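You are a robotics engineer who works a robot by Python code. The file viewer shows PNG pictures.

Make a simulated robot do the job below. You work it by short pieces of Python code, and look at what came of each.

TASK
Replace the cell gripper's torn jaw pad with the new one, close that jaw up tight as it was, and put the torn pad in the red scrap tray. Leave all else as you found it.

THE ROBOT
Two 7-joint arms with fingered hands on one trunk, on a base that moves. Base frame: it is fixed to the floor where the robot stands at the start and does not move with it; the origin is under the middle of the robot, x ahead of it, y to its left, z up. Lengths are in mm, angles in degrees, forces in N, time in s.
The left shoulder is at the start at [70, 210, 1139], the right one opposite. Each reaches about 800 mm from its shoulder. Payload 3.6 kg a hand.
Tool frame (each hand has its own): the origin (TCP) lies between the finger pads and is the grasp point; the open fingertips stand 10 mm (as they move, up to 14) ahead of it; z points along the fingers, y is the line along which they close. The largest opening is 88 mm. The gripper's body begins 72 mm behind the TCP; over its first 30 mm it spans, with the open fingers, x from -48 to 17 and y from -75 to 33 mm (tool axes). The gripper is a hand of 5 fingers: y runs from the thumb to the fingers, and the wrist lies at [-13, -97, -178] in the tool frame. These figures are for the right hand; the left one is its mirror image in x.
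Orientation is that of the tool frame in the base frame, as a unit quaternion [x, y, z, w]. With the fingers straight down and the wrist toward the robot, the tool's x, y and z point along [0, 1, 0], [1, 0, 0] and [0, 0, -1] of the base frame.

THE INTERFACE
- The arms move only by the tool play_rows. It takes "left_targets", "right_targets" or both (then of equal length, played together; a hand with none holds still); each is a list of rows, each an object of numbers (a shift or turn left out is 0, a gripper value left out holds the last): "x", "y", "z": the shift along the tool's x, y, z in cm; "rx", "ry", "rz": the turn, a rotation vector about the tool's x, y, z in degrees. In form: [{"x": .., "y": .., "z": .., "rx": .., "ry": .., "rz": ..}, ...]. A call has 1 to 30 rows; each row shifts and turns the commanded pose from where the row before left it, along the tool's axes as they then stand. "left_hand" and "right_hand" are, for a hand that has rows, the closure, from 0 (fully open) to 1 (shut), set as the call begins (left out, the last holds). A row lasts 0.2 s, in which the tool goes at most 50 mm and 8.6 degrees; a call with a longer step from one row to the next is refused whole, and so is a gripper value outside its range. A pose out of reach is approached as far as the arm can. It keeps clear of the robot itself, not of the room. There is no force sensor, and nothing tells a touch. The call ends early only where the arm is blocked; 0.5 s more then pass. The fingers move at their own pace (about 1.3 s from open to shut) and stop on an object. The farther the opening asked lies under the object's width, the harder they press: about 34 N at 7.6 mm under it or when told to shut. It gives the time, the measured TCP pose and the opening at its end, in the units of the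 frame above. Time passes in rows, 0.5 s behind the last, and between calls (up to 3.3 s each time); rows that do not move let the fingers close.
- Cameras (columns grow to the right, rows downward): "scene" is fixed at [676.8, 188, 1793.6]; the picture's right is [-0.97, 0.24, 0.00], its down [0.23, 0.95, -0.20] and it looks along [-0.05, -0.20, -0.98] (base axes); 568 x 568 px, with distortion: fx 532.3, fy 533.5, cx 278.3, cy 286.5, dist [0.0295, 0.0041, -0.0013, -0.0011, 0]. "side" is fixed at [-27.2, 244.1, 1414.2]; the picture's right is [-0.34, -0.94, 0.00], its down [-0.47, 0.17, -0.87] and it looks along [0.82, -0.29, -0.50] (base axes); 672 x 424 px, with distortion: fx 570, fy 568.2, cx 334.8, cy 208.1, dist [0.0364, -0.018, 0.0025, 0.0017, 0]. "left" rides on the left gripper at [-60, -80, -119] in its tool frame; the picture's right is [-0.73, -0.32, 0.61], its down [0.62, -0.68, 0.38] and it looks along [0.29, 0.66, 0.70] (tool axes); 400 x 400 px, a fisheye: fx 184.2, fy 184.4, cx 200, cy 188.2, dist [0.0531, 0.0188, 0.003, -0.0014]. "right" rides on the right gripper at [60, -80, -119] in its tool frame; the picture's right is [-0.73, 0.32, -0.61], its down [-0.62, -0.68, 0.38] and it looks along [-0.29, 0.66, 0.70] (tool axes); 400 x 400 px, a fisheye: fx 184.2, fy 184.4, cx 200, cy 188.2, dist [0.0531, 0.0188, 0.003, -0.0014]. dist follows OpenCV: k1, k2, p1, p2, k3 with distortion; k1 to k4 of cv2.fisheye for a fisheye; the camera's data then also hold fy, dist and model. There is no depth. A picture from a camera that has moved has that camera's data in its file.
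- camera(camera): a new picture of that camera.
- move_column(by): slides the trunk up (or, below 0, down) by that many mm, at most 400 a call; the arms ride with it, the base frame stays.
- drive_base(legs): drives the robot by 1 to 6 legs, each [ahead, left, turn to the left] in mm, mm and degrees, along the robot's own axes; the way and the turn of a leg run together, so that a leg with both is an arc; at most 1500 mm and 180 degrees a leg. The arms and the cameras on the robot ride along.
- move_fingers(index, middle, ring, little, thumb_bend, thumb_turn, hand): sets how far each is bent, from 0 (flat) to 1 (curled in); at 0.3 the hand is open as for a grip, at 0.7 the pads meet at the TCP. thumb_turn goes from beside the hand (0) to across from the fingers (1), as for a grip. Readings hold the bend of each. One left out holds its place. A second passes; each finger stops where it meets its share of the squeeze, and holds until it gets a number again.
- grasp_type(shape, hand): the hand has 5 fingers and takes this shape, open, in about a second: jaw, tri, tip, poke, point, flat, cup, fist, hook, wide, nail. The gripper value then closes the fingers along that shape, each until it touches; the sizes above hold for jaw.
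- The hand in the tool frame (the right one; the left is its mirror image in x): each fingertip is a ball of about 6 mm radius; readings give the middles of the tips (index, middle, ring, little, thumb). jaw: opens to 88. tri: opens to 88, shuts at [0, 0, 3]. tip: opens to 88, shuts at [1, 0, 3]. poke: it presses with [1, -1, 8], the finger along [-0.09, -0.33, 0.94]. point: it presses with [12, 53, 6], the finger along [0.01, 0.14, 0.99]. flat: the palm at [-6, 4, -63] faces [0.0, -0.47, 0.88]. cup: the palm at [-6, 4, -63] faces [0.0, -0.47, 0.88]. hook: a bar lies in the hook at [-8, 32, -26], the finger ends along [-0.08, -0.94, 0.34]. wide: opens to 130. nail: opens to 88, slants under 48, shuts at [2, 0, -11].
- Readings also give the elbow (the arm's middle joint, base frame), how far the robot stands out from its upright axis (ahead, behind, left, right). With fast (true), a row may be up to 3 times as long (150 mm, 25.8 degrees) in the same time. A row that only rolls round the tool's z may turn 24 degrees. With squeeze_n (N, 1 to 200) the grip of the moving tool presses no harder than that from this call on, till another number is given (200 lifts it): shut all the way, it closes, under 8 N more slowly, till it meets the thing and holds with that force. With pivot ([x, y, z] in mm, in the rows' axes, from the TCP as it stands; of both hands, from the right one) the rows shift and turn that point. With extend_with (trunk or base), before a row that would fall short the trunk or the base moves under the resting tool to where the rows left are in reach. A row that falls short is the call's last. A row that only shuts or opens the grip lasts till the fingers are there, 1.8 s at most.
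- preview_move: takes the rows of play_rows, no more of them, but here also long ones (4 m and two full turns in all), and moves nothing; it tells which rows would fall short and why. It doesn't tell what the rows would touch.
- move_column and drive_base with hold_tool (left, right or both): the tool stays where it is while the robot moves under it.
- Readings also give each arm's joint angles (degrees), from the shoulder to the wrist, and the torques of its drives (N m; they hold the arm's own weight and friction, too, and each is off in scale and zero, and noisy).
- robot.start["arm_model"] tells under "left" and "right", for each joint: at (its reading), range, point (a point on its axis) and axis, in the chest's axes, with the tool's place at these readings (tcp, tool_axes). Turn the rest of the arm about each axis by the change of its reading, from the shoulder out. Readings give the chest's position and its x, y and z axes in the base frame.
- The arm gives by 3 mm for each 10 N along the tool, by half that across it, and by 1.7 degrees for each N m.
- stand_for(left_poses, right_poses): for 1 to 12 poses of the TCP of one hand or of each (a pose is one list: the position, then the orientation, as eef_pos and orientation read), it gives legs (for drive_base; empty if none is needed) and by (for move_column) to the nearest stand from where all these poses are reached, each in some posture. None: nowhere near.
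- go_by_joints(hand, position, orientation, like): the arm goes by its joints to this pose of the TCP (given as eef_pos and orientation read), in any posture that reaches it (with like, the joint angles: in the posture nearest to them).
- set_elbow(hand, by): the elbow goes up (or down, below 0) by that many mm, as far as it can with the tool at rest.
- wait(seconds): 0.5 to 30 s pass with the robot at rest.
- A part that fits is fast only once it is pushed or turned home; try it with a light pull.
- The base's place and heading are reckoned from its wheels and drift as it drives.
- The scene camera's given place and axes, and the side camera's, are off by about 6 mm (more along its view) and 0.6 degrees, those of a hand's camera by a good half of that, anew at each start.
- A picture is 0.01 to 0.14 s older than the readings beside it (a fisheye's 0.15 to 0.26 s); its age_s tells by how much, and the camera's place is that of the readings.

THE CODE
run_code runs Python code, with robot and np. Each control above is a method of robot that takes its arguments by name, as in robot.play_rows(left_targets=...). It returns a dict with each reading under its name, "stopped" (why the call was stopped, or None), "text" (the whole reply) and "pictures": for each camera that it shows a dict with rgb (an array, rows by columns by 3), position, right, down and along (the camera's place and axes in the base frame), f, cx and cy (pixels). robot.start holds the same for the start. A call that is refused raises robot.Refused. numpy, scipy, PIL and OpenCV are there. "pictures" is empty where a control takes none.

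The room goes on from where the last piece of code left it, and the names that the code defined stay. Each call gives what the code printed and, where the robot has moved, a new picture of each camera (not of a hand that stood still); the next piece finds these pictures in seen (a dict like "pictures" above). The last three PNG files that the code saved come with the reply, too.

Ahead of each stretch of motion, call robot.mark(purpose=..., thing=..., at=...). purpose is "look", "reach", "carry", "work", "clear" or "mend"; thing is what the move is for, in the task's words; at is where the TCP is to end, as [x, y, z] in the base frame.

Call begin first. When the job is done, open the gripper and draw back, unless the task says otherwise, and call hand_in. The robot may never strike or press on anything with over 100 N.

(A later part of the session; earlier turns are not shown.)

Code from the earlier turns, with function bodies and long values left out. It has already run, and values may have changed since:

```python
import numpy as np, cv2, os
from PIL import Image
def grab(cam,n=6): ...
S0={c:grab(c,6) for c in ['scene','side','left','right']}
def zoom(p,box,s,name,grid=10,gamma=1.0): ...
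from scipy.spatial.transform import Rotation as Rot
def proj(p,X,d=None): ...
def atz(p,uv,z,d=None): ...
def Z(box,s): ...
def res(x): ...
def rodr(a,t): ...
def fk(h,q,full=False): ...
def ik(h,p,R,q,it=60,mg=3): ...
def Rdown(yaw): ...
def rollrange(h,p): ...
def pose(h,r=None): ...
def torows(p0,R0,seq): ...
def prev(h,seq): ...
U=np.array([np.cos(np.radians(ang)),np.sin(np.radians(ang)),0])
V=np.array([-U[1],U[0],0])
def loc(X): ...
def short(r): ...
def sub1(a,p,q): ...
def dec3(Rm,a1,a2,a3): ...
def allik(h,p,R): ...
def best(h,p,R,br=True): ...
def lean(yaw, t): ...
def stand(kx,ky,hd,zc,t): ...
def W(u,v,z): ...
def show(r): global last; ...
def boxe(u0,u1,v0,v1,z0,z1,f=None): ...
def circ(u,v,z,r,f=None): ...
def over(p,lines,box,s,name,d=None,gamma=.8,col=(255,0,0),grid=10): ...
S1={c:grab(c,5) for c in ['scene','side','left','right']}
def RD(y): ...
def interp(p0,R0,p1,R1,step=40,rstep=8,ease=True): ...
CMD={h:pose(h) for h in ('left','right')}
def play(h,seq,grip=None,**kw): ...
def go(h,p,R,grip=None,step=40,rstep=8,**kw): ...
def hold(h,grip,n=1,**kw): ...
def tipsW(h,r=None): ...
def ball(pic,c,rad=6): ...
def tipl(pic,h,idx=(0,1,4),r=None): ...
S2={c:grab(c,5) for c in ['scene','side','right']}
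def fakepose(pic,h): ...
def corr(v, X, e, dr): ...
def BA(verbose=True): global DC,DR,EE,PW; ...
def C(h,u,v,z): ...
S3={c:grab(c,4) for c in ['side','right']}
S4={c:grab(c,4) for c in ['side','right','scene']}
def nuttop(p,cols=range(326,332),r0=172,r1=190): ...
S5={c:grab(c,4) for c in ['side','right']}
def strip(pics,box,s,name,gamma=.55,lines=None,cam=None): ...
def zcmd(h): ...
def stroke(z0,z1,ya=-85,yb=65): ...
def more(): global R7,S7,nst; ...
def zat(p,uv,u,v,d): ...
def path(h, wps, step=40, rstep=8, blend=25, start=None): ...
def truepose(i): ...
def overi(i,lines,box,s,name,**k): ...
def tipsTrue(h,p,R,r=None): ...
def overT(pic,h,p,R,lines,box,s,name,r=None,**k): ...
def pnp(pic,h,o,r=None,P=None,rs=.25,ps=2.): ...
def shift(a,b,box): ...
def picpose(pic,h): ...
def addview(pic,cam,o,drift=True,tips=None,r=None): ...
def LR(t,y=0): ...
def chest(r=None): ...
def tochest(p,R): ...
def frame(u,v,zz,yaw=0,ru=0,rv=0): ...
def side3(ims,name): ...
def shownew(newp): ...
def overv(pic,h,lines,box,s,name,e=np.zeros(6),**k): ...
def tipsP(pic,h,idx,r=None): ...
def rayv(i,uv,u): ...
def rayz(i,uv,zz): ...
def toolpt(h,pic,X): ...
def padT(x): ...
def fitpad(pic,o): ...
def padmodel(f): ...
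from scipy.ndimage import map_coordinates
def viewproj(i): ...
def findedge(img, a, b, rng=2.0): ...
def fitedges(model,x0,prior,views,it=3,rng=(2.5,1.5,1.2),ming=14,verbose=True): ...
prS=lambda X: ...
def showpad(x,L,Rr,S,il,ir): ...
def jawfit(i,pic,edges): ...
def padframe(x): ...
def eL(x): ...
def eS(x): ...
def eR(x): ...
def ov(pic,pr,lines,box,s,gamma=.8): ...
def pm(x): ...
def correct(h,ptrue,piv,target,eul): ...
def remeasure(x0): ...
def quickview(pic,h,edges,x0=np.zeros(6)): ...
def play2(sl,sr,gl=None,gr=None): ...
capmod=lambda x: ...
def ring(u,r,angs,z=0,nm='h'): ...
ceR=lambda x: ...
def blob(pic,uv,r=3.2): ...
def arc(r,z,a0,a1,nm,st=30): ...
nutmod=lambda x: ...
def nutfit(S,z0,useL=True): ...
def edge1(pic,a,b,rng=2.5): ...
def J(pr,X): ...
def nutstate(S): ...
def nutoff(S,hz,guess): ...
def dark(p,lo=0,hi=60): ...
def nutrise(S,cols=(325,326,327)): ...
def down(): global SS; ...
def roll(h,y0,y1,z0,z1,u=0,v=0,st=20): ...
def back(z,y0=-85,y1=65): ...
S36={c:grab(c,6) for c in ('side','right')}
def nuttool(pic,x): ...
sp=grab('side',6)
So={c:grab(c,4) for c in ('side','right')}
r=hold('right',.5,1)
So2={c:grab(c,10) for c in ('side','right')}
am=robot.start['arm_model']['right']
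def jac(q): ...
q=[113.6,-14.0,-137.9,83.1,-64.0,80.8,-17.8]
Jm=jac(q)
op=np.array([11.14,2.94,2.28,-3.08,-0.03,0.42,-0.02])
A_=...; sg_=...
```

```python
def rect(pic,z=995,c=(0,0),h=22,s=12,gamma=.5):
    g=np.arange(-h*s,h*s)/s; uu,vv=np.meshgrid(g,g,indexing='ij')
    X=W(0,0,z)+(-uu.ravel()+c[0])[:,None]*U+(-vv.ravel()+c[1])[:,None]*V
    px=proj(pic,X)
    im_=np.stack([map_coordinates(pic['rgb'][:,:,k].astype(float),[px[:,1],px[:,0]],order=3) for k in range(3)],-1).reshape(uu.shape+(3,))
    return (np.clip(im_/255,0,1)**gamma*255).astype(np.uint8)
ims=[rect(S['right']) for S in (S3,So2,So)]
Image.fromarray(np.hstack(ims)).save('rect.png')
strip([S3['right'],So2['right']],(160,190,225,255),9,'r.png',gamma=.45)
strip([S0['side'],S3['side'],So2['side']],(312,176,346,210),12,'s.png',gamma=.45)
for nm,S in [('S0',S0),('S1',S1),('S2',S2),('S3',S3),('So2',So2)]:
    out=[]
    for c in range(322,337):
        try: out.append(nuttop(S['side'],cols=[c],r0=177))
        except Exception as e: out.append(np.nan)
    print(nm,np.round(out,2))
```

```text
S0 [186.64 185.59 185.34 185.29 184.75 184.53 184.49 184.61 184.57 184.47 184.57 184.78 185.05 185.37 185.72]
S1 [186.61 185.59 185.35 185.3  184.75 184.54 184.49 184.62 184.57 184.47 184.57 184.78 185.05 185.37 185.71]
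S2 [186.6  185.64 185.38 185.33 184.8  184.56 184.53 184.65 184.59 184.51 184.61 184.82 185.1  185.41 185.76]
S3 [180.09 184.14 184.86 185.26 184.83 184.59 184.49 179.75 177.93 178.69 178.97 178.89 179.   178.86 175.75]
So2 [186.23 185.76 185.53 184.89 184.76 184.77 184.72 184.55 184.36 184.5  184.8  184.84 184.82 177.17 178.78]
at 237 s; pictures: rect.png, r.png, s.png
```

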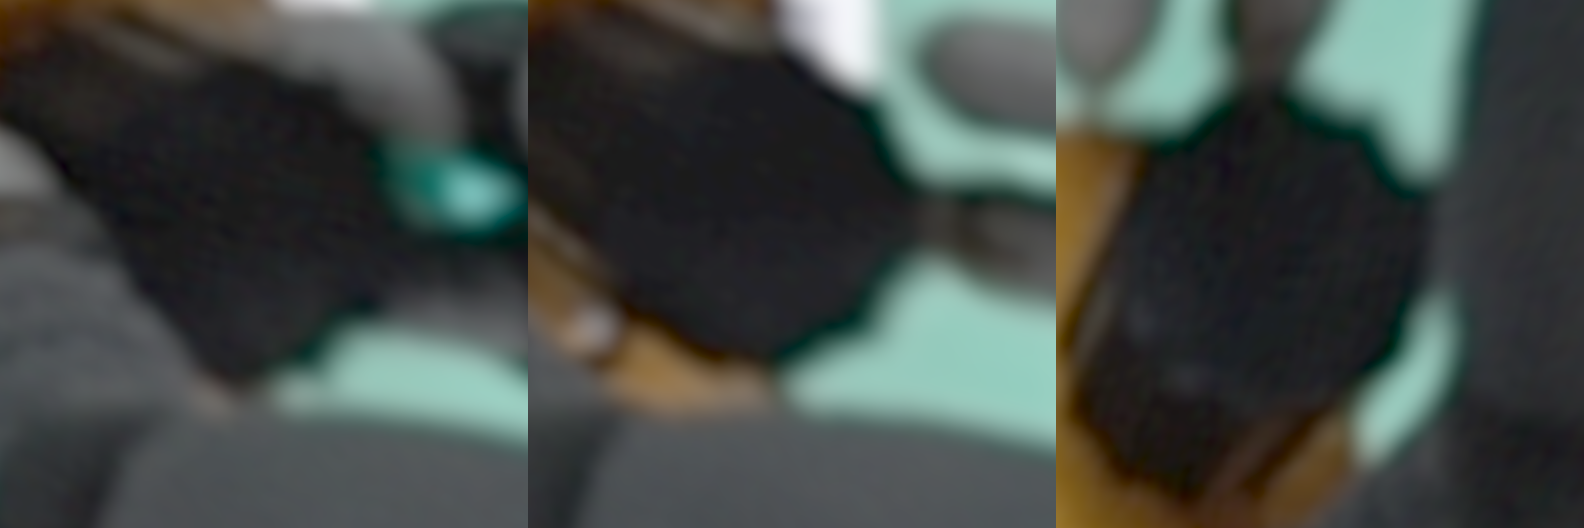

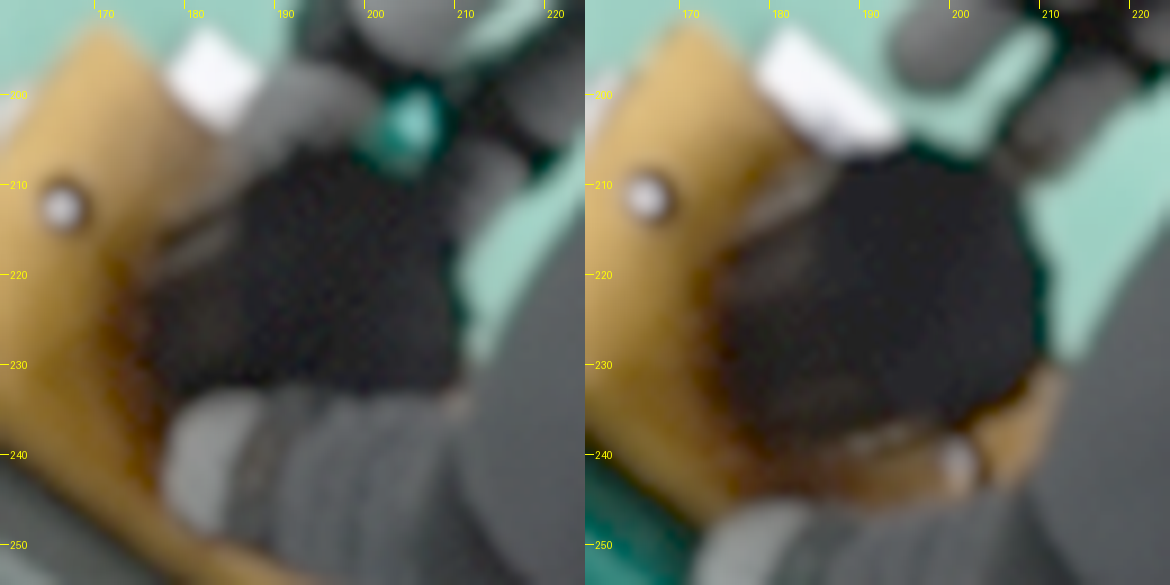

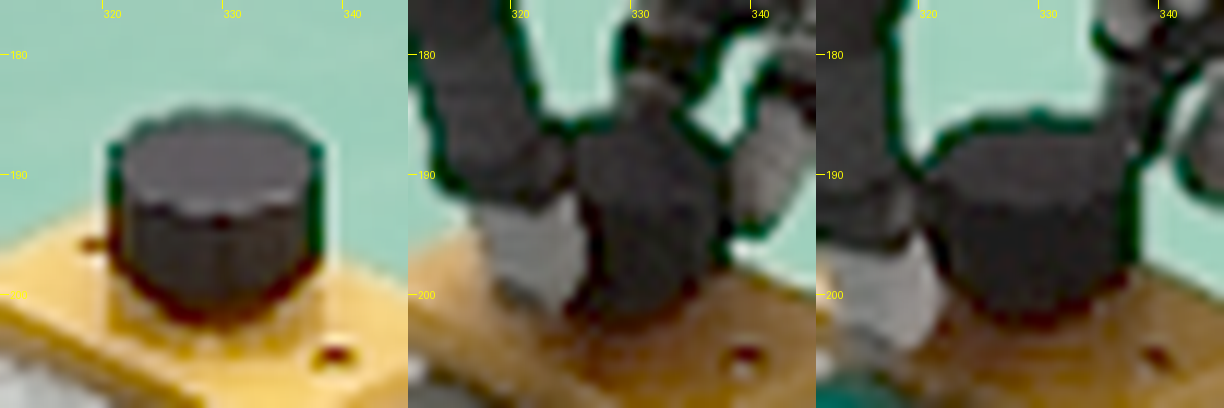

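```python
r=back(990.4,-85,-10)
r=play('right',[CMD['right']]+roll('right',-10,-50,990.4,990.4,st=15),grip=1.0)
print(r['right_joint torques'])
r=robot.move_fingers(index=.75,middle=.75,thumb_bend=.75,thumb_turn=.94,hand='right'); show(r)
print(r['right_fingertips'],r['right_bend'],r['right_joint torques'])
SS7={c:grab(c,4) for c in ('side','right')}
zoom(SS7['right'],(130,140,270,280),5,'r.png',gamma=.6)
zoom(SS7['side'],(290,140,370,220),8,'s.png',gamma=.6)
```

```text
stopped None t 238.9
left loc [  24.82  251.59 1128.7 ] yaw -10.1 z [-0.018, -0.086] w 59.1 q [145.2, 59.5, -147.0, 121.7, 82.6, -42.0, 51.9]
right loc [  2.65   1.72 988.2 ] yaw -9.9 z [-0.001, -0.007] w 44.6 q [111.1, 8.3, -129.0, 114.1, -121.3, 67.5, -53.0]
 err [-0.75  0.42 -2.5 ] [-0.39 -0.13  0.11] tips [[7.7, 28.5, 3.3], [-6.8, 27.7, 2.8], [-20.8, -6.0, -45.6], [-31.1, -6.6, -52.0], [0.3, -28.8, 2.7]] bend [0.5, 0.5, 0.95, 0.96, 0.5, 1.0]
stopped None t 241.6
left loc [  23.67  249.58 1129.7 ] yaw -10.1 z [-0.016, -0.085] w 59.1 q [145.0, 59.4, -147.1, 121.8, 82.2, -41.9, 52.3]
right loc [  0.5   -2.47 987.5 ] yaw -50.0 z [0.006, -0.003] w 15.8 q [109.7, -2.6, -128.2, 100.0, -96.2, 81.0, -29.8]
 err [-2.9  -3.77 -3.2 ] [-0.01 -0.41 -0.  ] tips [[8.7, 15.9, 3.1], [-9.4, 13.0, 2.0], [-21.1, -4.8, -53.9], [-30.8, -4.9, -58.8], [-8.1, -14.2, 0.5]] bend [0.6, 0.65, 1.0, 1.0, 0.6, 1.0]
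[11.91, 0.44, 4.33, -5.37, -0.92, -0.23, 0.35]
stopped None t 242.5
left loc [  24.01  248.88 1129.6 ] yaw -10.1 z [-0.015, -0.082] w 59.1 q [144.9, 59.4, -147.1, 121.6, 82.2, -41.8, 52.2]
right loc [  0.34  -4.27 987.8 ] yaw -50.2 z [-0.001, -0.004] w 20.7 q [109.6, -2.4, -128.2, 99.8, -95.9, 81.1, -30.2]
[[7.1, 16.0, 2.7], [-11.9, 7.6, 1.8], [-21.4, -4.2, -54.6], [-30.6, -5.3, -59.5], [11.3, -19.6, 5.8]] [0.61, 0.7, 1.0, 1.0, 0.7, 0.93] [12.25, -0.31, 5.71, -5.31, -1.38, -1.33, 0.41]
at 243 s; pictures: scene, right, side, r.png, s.png
```

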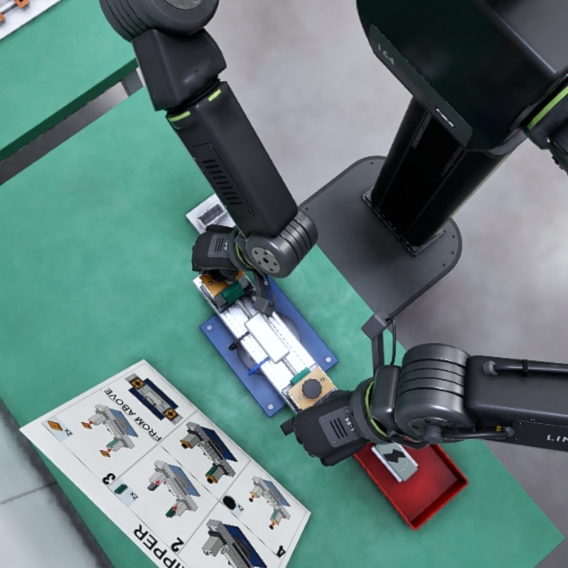

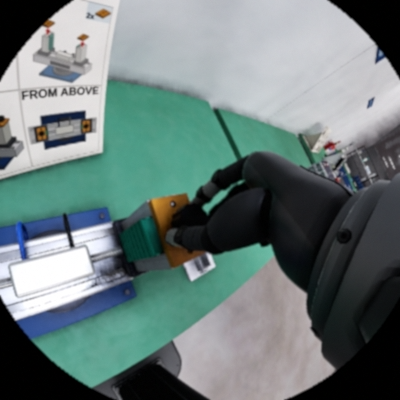

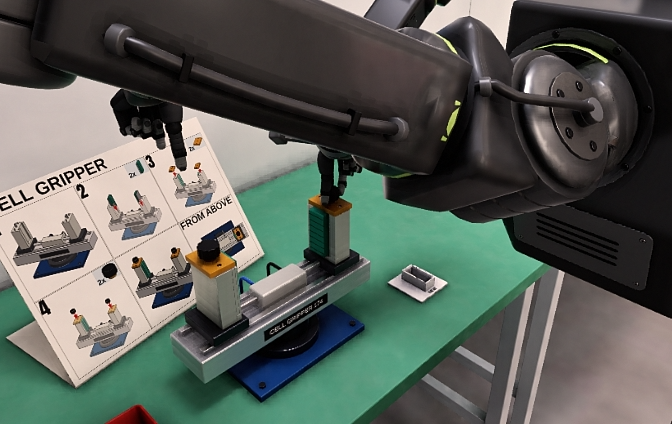

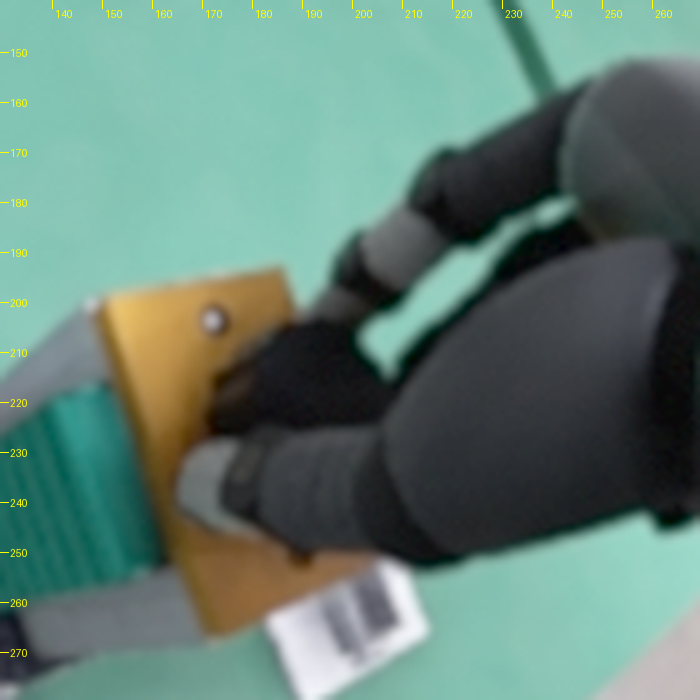

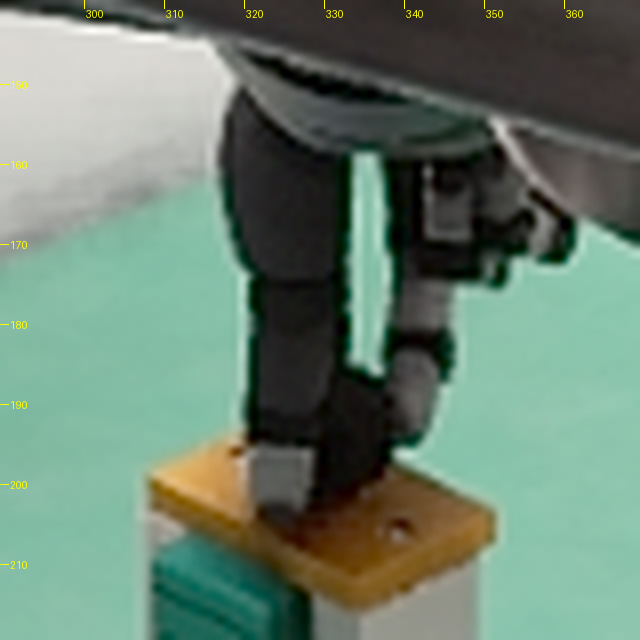

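```python
r=play('right',roll('right',-50,-85,990.4,990.4,st=12))
print(r['right_joint torques'])
t_=np.array(r['right_joint torques'])
d=t_-op; w_=np.linalg.lstsq(A_,np.r_[d/sg_,np.zeros(6)],rcond=None)[0]; print('wrench',np.round(w_,2))
SS8={c:grab(c,4) for c in ('side','right')}
zoom(SS8['right'],(130,140,270,280),5,'r.png',gamma=.6)
zoom(SS8['side'],(290,140,370,220),8,'s.png',gamma=.6)
```

```text
stopped None t 244.1
left loc [  26.17  249.75 1129.  ] yaw -10.1 z [-0.017, -0.083] w 59.1 q [145.3, 59.6, -147.1, 121.9, 82.4, -42.1, 52.1]
right loc [  6.17  -1.88 990.1 ] yaw -85.1 z [0.002, -0.0] w 15.4 q [113.4, -13.7, -138.0, 82.8, -64.3, 80.9, -17.9]
 err [ 2.77 -3.18 -0.6 ] [ 0.03 -0.11 -0.14] tips [[4.3, 13.2, 2.6], [-11.6, 10.9, 4.2], [-21.4, -4.2, -54.6], [-30.6, -5.3, -59.5], [9.5, -17.9, 5.9]] bend [0.65, 0.65, 1.0, 1.0, 0.33, 0.96]
[9.22, -1.91, 5.2, -1.33, 1.29, -0.52, -0.3]
wrench [-5.94 -7.05  1.58 -0.08  0.07 -0.1 ]
at 244 s; pictures: scene, right, side, r.png, s.png
```

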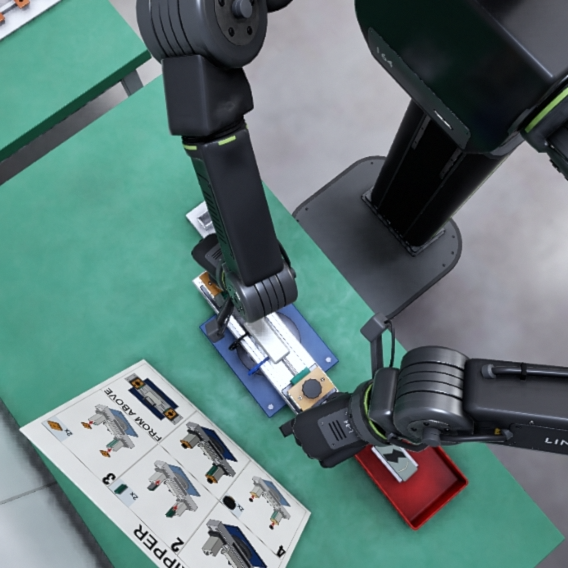

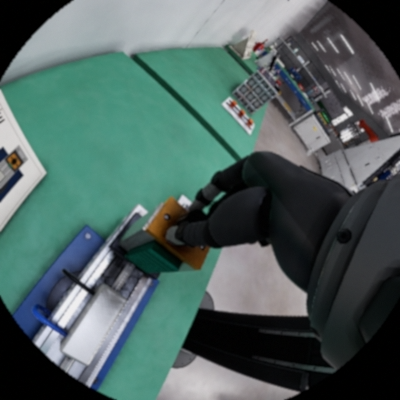

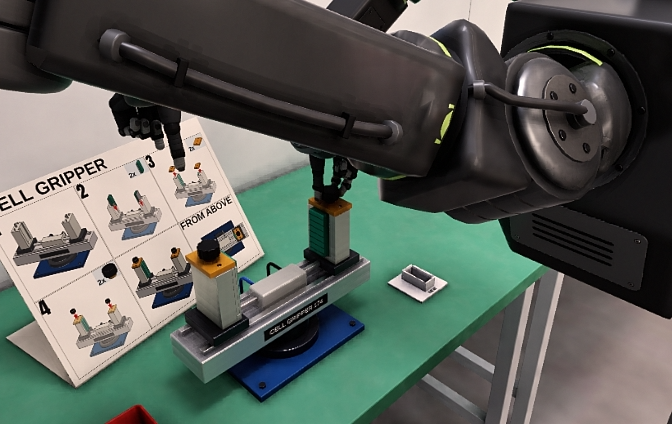

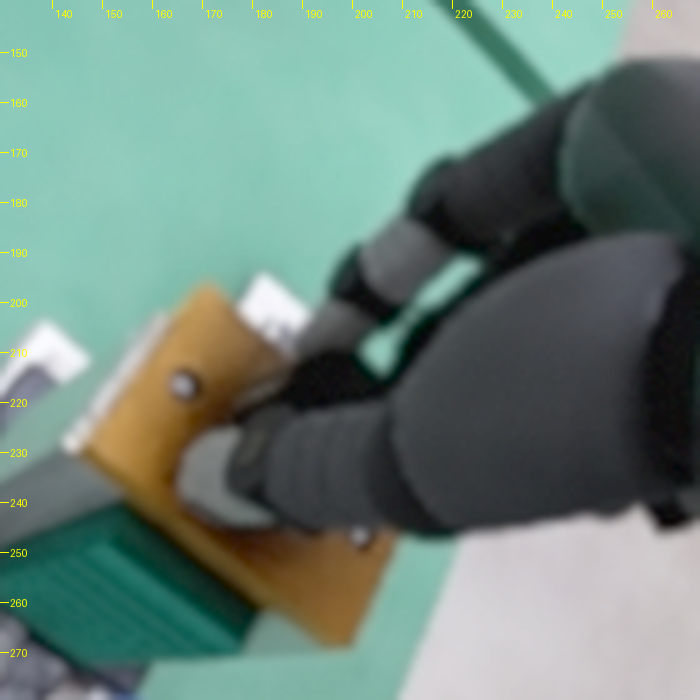

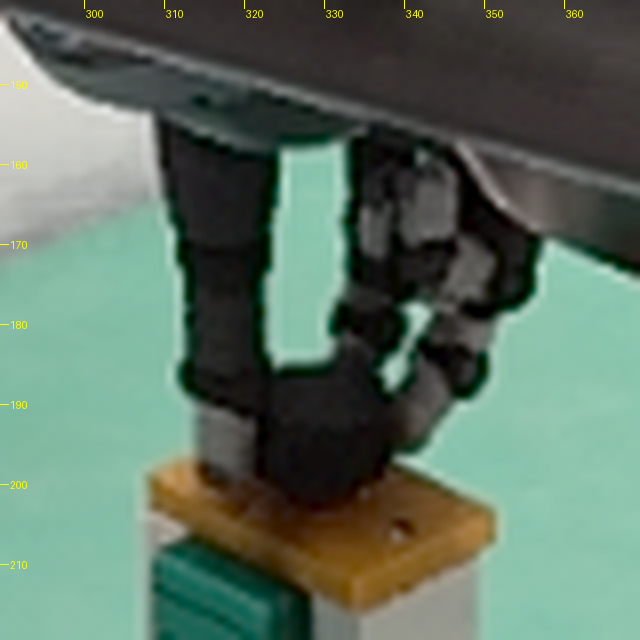

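```python
r=hold('right',.45,1)
print(r['right_joint torques'])
So3={c:grab(c,10) for c in ('side','right')}
for nm,S in [('S0',S0),('So',So),('So2',So2),('So3',So3)]:
    out=[]
    for c in range(322,337):
        try: out.append(nuttop(S['side'],cols=[c],r0=177))
        except Exception as e: out.append(np.nan)
    print(nm,np.round(out,2))
strip([S3['right'],So2['right'],So3['right']],(160,190,225,255),7,'r.png',gamma=.45)
strip([S0['side'],So2['side'],So3['side']],(312,176,346,210),12,'s.png',gamma=.45)
```

```text
stopped None t 246.0
left loc [  23.68  252.22 1128.2 ] yaw -10.1 z [-0.016, -0.085] w 59.1 q [145.2, 59.3, -147.0, 121.8, 82.5, -42.0, 52.2]
right loc [  2.67   1.05 990.4 ] yaw -85.0 z [-0.001, -0.004] w 48.6 q [113.3, -13.9, -137.8, 82.9, -64.2, 80.9, -18.0]
 err [-0.73 -0.25 -0.3 ] [-0.22 -0.06 -0.03] tips [[7.0, 30.3, 3.1], [-6.7, 30.5, 3.0], [-20.8, -5.3, -46.9], [-31.0, -6.9, -53.9], [-0.2, -31.0, 1.5]] bend [0.48, 0.48, 0.95, 0.98, 0.49, 1.0]
[10.75, 2.74, 1.73, -3.13, -0.07, 0.36, 0.01]
S0 [186.64 185.59 185.34 185.29 184.75 184.53 184.49 184.61 184.57 184.47 184.57 184.78 185.05 185.37 185.72]
So [185.11 185.71 185.4  184.89 184.86 184.77 184.57 184.37 184.69 184.75 184.76 184.77 185.13 185.6  185.71]
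So2 [186.23 185.76 185.53 184.89 184.76 184.77 184.72 184.55 184.36 184.5  184.8  184.84 184.82 177.17 178.78]
So3 [186.22 185.76 185.53 184.89 184.77 184.76 184.72 184.55 184.36 184.5  184.8  184.83 180.24 183.77 177.32]
at 246 s; pictures: scene, right, side, r.png, s.png
```

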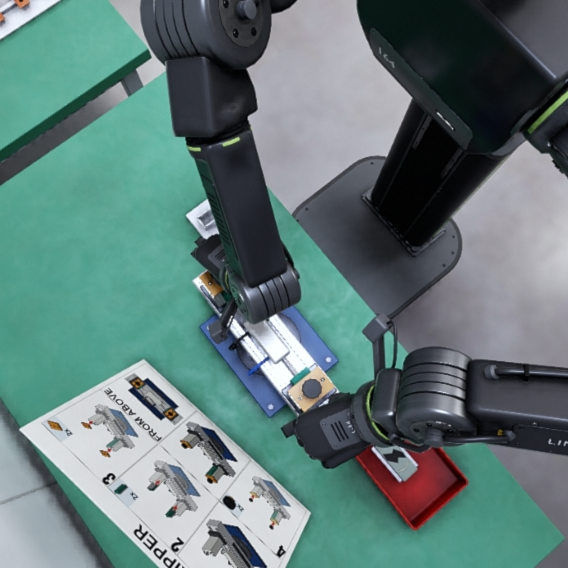

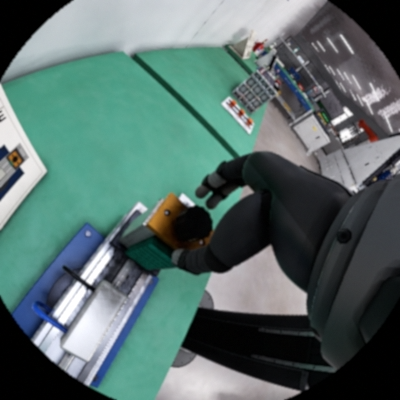

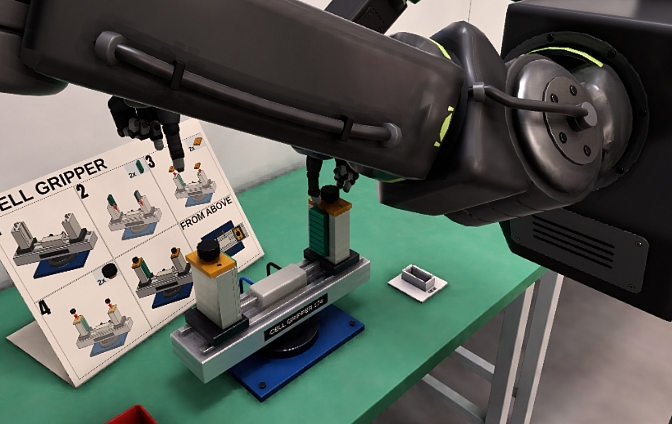

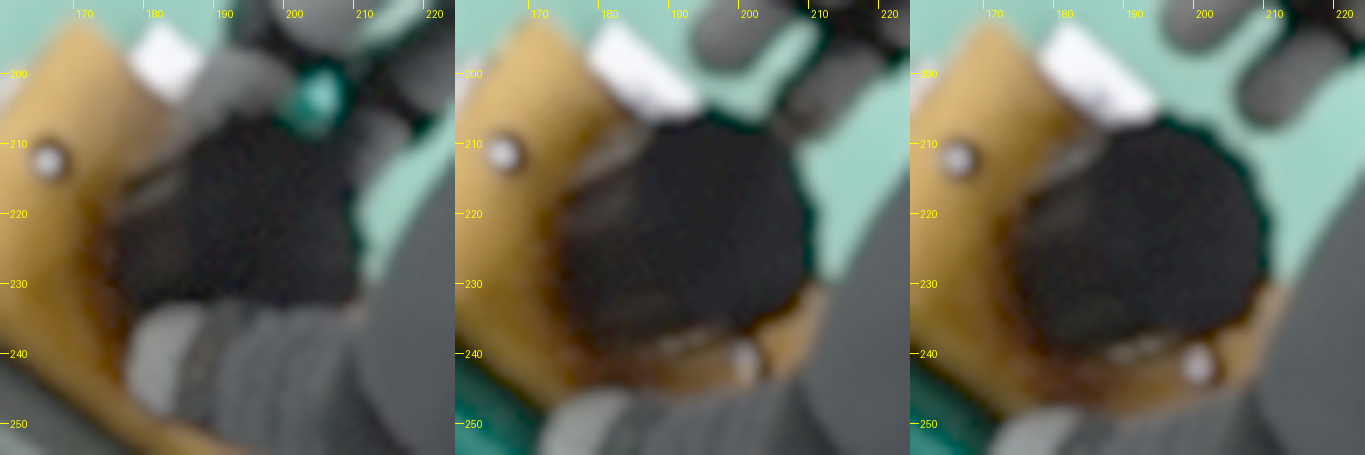

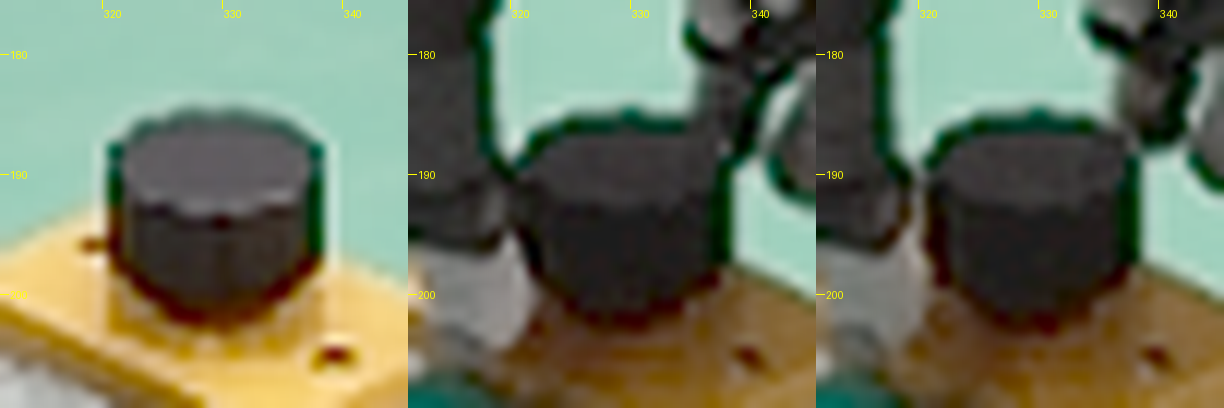

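```python
seq=path('right',[(C('right',0,0,1040),RD(-85),20),(C('right',-10,-70,1100),RD(-55),40),(C('right',-30,-200,1130),RD(-20),40)])
print(len(seq)); 
for p_,R_ in seq: print(np.round(loc(p_)))
short(prev('right',seq))
```

```text
12
[   3.    1. 1000.]
[   3.    1. 1019.]
[   3.   -1. 1038.]
[   1.  -15. 1055.]
[  -2.  -33. 1070.]
[  -4.  -51. 1085.]
[  -7.  -71. 1099.]
[ -11.  -99. 1107.]
[ -16. -127. 1114.]
[ -20. -156. 1120.]
[ -24. -185. 1127.]
[ -27. -199. 1130.]
at 246 s; pictures: scene, side
```

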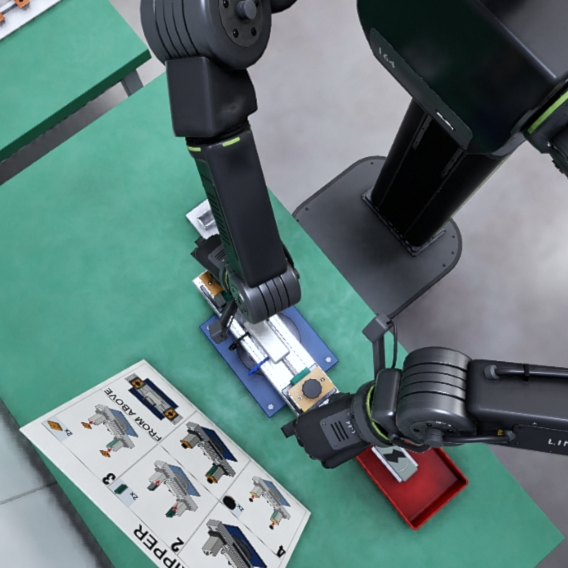

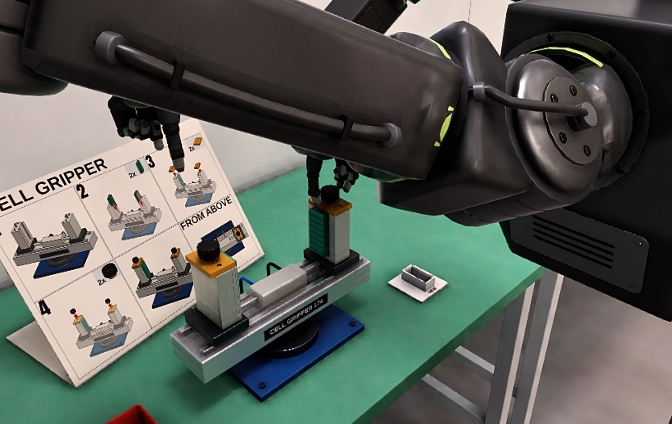

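```python
pv=prev('right',seq); print(pv['text'][:700])
```

```text
every row is in reach
right fingertips at the last pose, as now bent (base frame): [[815.0, -201.0, 1125.0], [818.0, -214.0, 1125.0], [782.0, -232.0, 1175.0], [782.0, -242.0, 1182.0], [755.0, -212.0, 1126.0]]
at 246 s; pictures: scene, side
```

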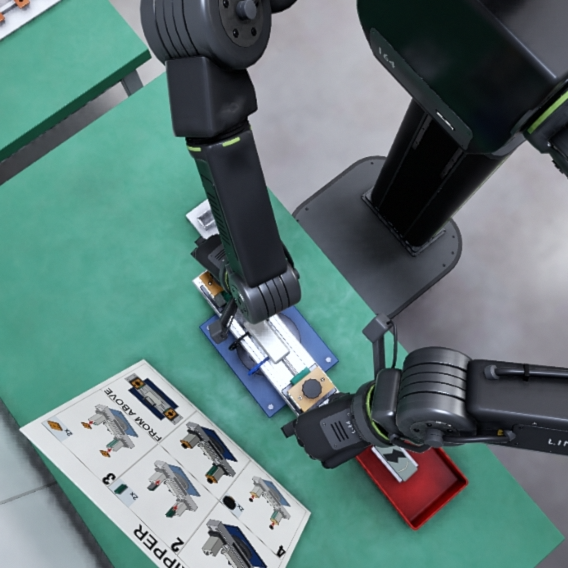

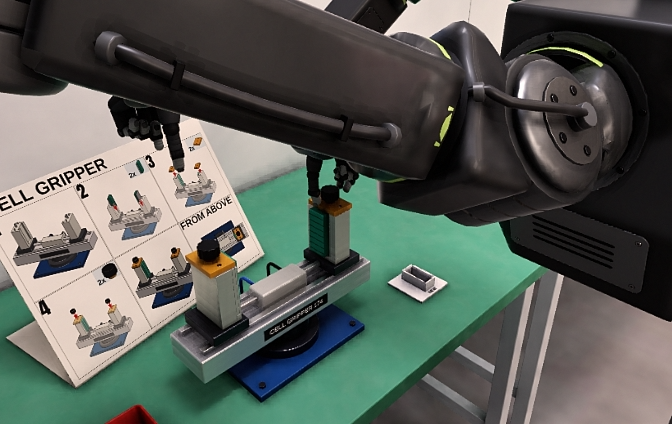

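```python
robot.mark(purpose='clear', thing='thumb nut', at=list(map(float,seq[-1][0])))
r=play2([CMD['left']]*len(seq),seq,0.0,0.0)
SF={c:grab(c,10) for c in ('side','scene')}
for nm,S in [('S0',S0),('S2',S2),('SF',SF)]:
    out=[nuttop(S['side'],cols=[c],r0=177) for c in range(322,337)]
    print(nm,np.round(out,2),np.round(np.mean(out),3))
strip([S0['side'],SF['side']],(295,170,375,285),7,'s.png',gamma=.7)
strip([S0['scene'],SF['scene']],(160,170,490,540),2,'sc.png')
```

```text
every row is in reach
left fingertips at the last pose, as now bent (base frame): [[679.0, 229.0, 1125.0], [639.0, 229.0, 1168.0], [633.0, 243.0, 1173.0], [629.0, 251.0, 1178.0], [611.0, 211.0, 1125.0]]
right fingertips at the last pose, as now bent (base frame): [[815.0, -201.0, 1126.0], [817.0, -2
stopped None t 249.1
left loc [  23.77  251.96 1128.2 ] yaw -10.1 z [-0.017, -0.083] w 86.0 q [145.2, 59.4, -147.0, 121.6, 82.7, -42.0, 51.9]
right loc [ -28.11 -197.87 1128.3 ] yaw -19.9 z [-0.002, -0.005] w 87.9 q [145.2, 47.5, -140.9, 136.8, -108.6, 68.2, -74.5]
S0 [186.64 185.59 185.34 185.29 184.75 184.53 184.49 184.61 184.57 184.47 184.57 184.78 185.05 185.37 185.72] 185.051
S2 [186.6  185.64 185.38 185.33 184.8  184.56 184.53 184.65 184.59 184.51 184.61 184.82 185.1  185.41 185.76] 185.086
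SF [186.3  185.72 185.47 184.82 184.69 184.7  184.66 184.5  184.32 184.46 184.72 184.76 184.75 185.29 186.17] 185.022
at 249 s; pictures: scene, right, left, side, s.png, sc.png
```

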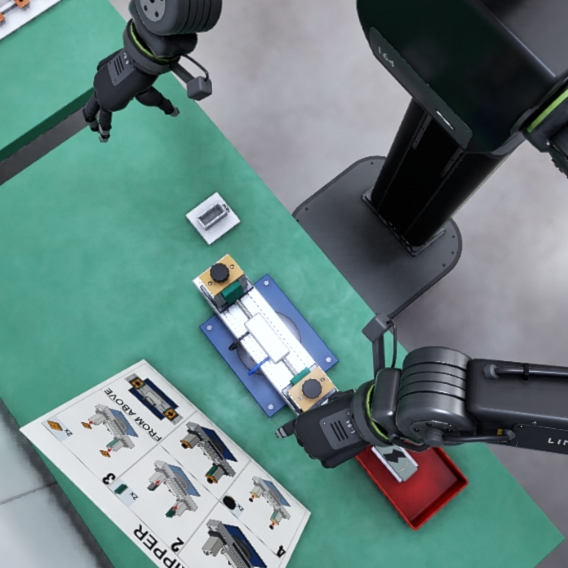

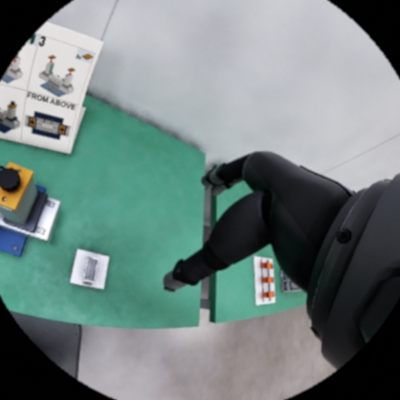

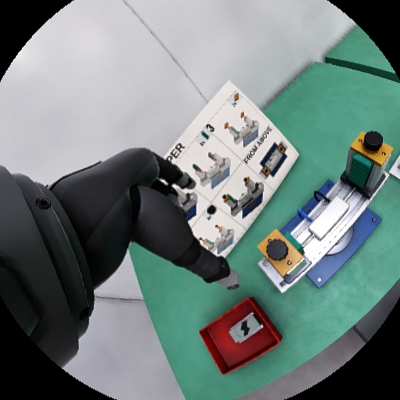

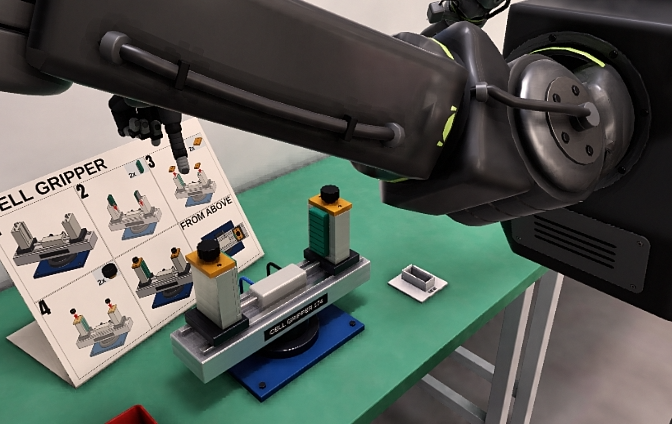

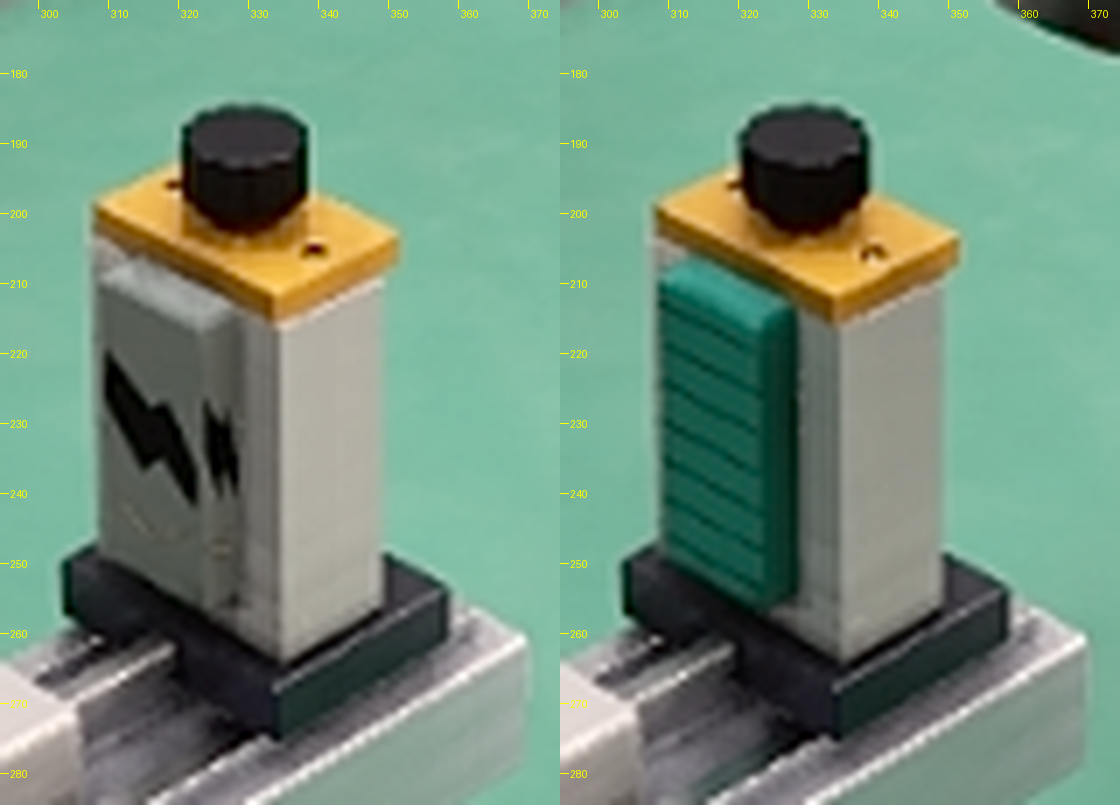

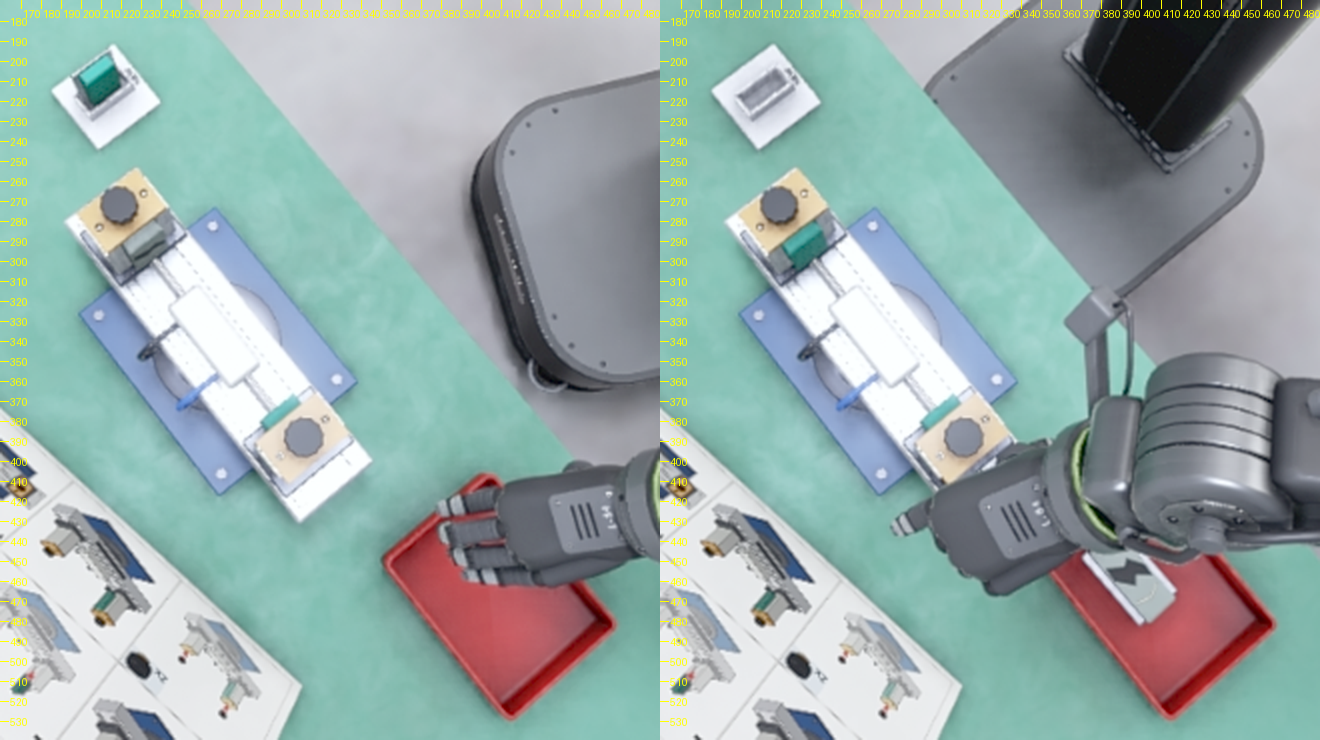

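```python
def prof(p,cols=range(322,337),r0=177):
    out=[]
    for c in cols:
        try: out.append(nuttop(p,cols=[c],r0=r0))
        except Exception: out.append(np.nan)
    return np.array(out)
for nm,p_ in [('S0',S0['side']),('S1',S1['side']),('sp',sp),('S36',S36['side']),('So',So['side']),('SF',SF['side'])]:
    o_=prof(p_); print(nm,np.round(o_,2),np.round(o_[1:].mean(),3))
def cen(p,lin=True):
    im_=p['rgb'][178:208,314:345].astype(float)/255
    if lin: im_=im_**2.2
    L=im_[:,:,1]
    bg=np.median(L[0:3,5:25]); L=L/bg
    res_=[]
    for hi in (.35,.5,.65):
        w=np.clip((hi-L)/(hi-.1),0,1)
        w[:, :6]=0; w[:,25:]=0; w[26:]=0
        rr,cc_=np.mgrid[0:w.shape[0],0:w.shape[1]]
        res_.append((w.sum(),(w*rr).sum()/w.sum()+178,(w*cc_).sum()/w.sum()+314))
    return np.round(res_,3)
for nm,S in [('S0',S0),('S1',S1),('SF',SF)]:
    print(nm,cen(S['side']).tolist(),cen(S['side'],False).tolist())
strip([S0['side'],sp,SF['side']],(312,176,346,210),12,'s.png',gamma=.5)
strip([S0['scene'],SF['scene']],(204,256,236,288),16,'sc.png',gamma=.7)
```

```text
S0 [186.64 185.59 185.34 185.29 184.75 184.53 184.49 184.61 184.57 184.47 184.57 184.78 185.05 185.37 185.72] 184.938
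S1 [186.61 185.59 185.35 185.3  184.75 184.54 184.49 184.62 184.57 184.47 184.57 184.78 185.05 185.37 185.71] 184.941
sp [186.37 185.48 184.91 184.85 184.6  184.33 184.26 184.35 184.34 184.22 184.29 184.67 184.85 184.9  185.37] 184.674
S36 [186.36 185.47 184.92 184.86 184.6  184.33 184.27 184.35 184.34 184.21 184.3  184.66 184.84 184.9  185.37] 184.673
So [185.11 185.71 185.4  184.89 184.86 184.77 184.57 184.37 184.69 184.75 184.76 184.77 185.13 185.6  185.71] 184.998
SF [186.3  185.72 185.47 184.82 184.69 184.7  184.66 184.5  184.32 184.46 184.72 184.76 184.75 185.29 186.17] 184.931
S0 [[318.158, 194.287, 329.309], [321.67, 194.322, 329.361], [324.712, 194.338, 329.357]] [[245.231, 194.507, 329.326], [270.003, 194.378, 329.283], [284.754, 194.37, 329.317]]
S1 [[322.153, 194.371, 329.447], [324.568, 194.38, 329.44], [327.341, 194.385, 329.407]] [[252.006, 194.501, 329.383], [276.234, 194.423, 329.416], [289.953, 194.416, 329.423]]
SF [[318.4, 194.243, 329.28], [324.286, 194.277, 329.25], [329.855, 194.288, 329.215]] [[250.857, 194.55, 329.36], [272.435, 194.42, 329.363], [287.304, 194.368, 329.315]]
at 249 s; pictures: s.png, sc.png
```

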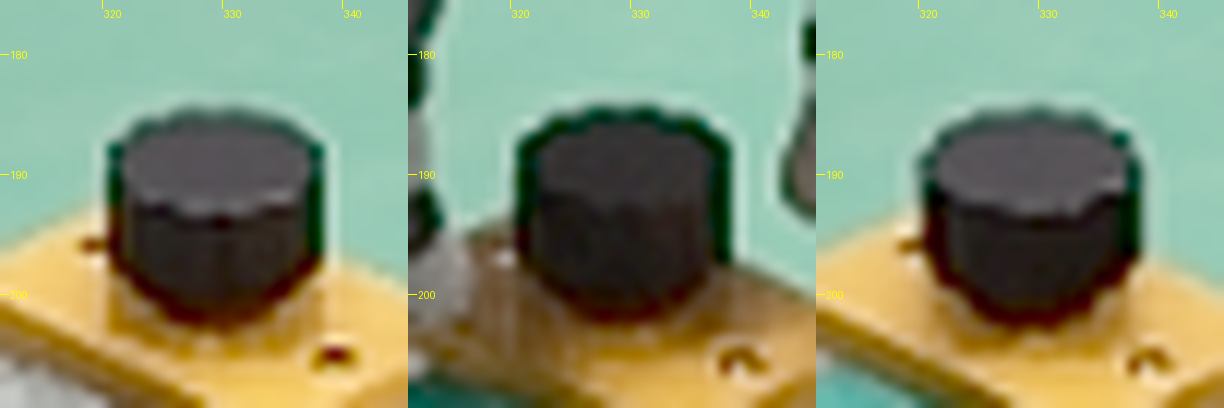

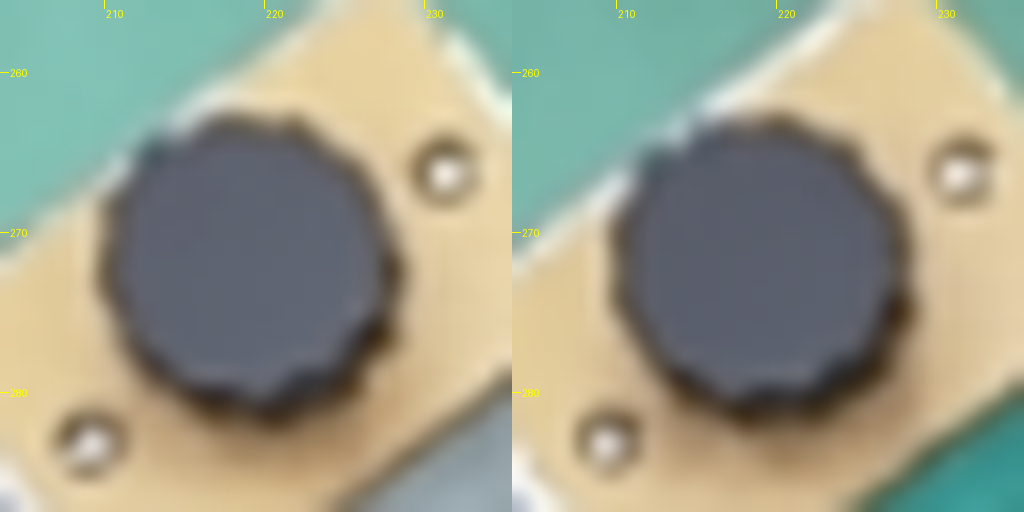

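```python
for nm in ['S0','S4','S5','S6','S7']:
    p_=globals()[nm]['side']; o_=prof(p_,r0=174); print(nm,np.round(o_,2),np.round(np.mean(o_[3:11]),3))
for nm,p_ in [('sp',sp),('So',So['side']),('So2',So2['side']),('SF',SF['side'])]:
    o_=prof(p_); print(nm,np.round(np.mean(o_[3:11]),3))
for nm in ['R2','R3','R4','R5','R6']:
    x_=globals()[nm]
    if isinstance(x_,dict) and 'right_fingertips' in x_:
        print(nm,x_['clock'],x_['right_fingertips'],x_['right_bend'],x_['right_joint torques'],x_['right_joint angles'])
    else: print(nm,type(x_))
strip([S0['side'],S4['side'],S5['side']],(308,172,350,210),10,'s.png',gamma=.5)
```

```text
S0 [186.64 185.59 185.34 185.29 184.75 184.53 184.49 184.61 184.57 184.47 184.57 184.78 185.05 185.37 185.72] 184.659
S4 [186.28 185.69 184.98 184.81 184.72 184.42 184.22 184.27 184.36 184.35 184.34 184.37 184.8  185.17 185.48] 184.436
S5 [185.68 185.5  184.79 184.52 184.38 184.33 184.15 183.97 184.11 184.23 184.22 184.22 184.4  184.87 185.38] 184.24
S6 [185.62 185.13 184.47 184.24 184.23 183.97 183.62 183.54 183.89 183.93 183.85 184.04 184.38 184.78 184.69] 183.91
S7 [182.74 182.06 181.46 181.35 181.19 180.75 180.62 180.68 180.71 180.76 180.71 180.77 181.34 181.56 181.66] 180.846
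sp 184.406
So 184.707
So2 184.67
SF 184.608
R2 9.2 [[6.7, 31.7, 3.9], [-7.3, 32.1, 2.9], [-20.9, -5.5, -46.0], [-30.5, -6.7, -51.7], [-0.4, -33.2, 2.9]] [0.46, 0.46, 0.95, 0.96, 0.46, 0.99] [10.83, 3.18, 1.97, -3.41, -0.1, 0.37, 0.04] [120.4, -14.1, -137.8, 85.1, -58.7, 81.2, -20.8]
R3 13.9 [[9.4, 14.2, 2.9], [-6.5, 15.7, 3.1], [-20.4, -5.0, -54.0], [-31.2, -5.4, -58.7], [-0.4, -17.0, 2.2]] [0.61, 0.61, 1.0, 1.0, 0.59, 1.0] [12.01, 3.22, 2.66, -3.98, -0.08, 0.54, 0.01] [114.3, -14.6, -138.9, 83.0, -62.8, 79.9, -18.4]
R4 16.5 [[6.9, 16.0, 3.4], [-8.2, 16.3, 2.7], [-21.1, -4.2, -55.6], [-31.2, -5.4, -58.7], [-0.4, -17.0, 2.2]] [0.61, 0.61, 1.0, 1.0, 0.6, 1.0] [12.84, -0.67, 4.7, -2.21, -0.03, -0.78, 0.07] [110.4, 25.7, -132.6, 109.8, -102.5, 17.4, -152.3]
R5 23.6 [[4.6, 16.4, 3.6], [-9.6, 14.8, 3.3], [-21.3, -3.6, -55.1], [-31.0, -5.3, -59.2], [-1.3, -16.1, 1.7]] [0.61, 0.62, 1.0, 1.0, 0.6, 1.0] [11.8, -0.75, 3.89, -1.73, -0.02, -0.51, -0.04] [111.2, 24.9, -133.6, 109.7, -101.6, 16.4, -152.2]
R6 30.7 [[8.7, 13.9, 4.0], [-8.8, 14.7, 3.0], [-22.0, -4.8, -55.2], [-31.1, -5.0, -58.6], [-2.6, -16.6, 1.4]] [0.61, 0.62, 1.0, 1.0, 0.6, 1.0] [12.59, -0.46, 4.46, -2.22, -0.05, -0.65, -0.01] [111.1, 25.5, -132.9, 109.9, -101.6, 17.2, -152.5]
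at 249 s; pictures: s.png
```

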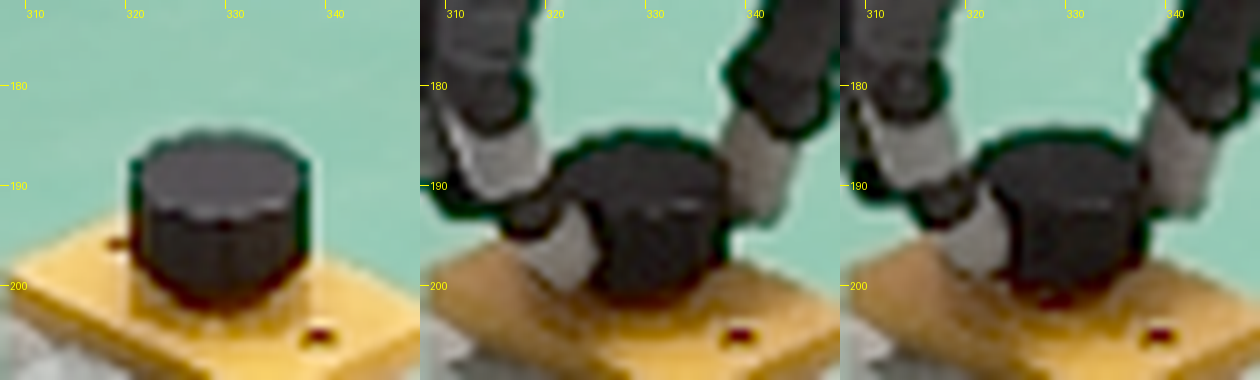

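Request:
hand_in()

```text
Handed in.
```

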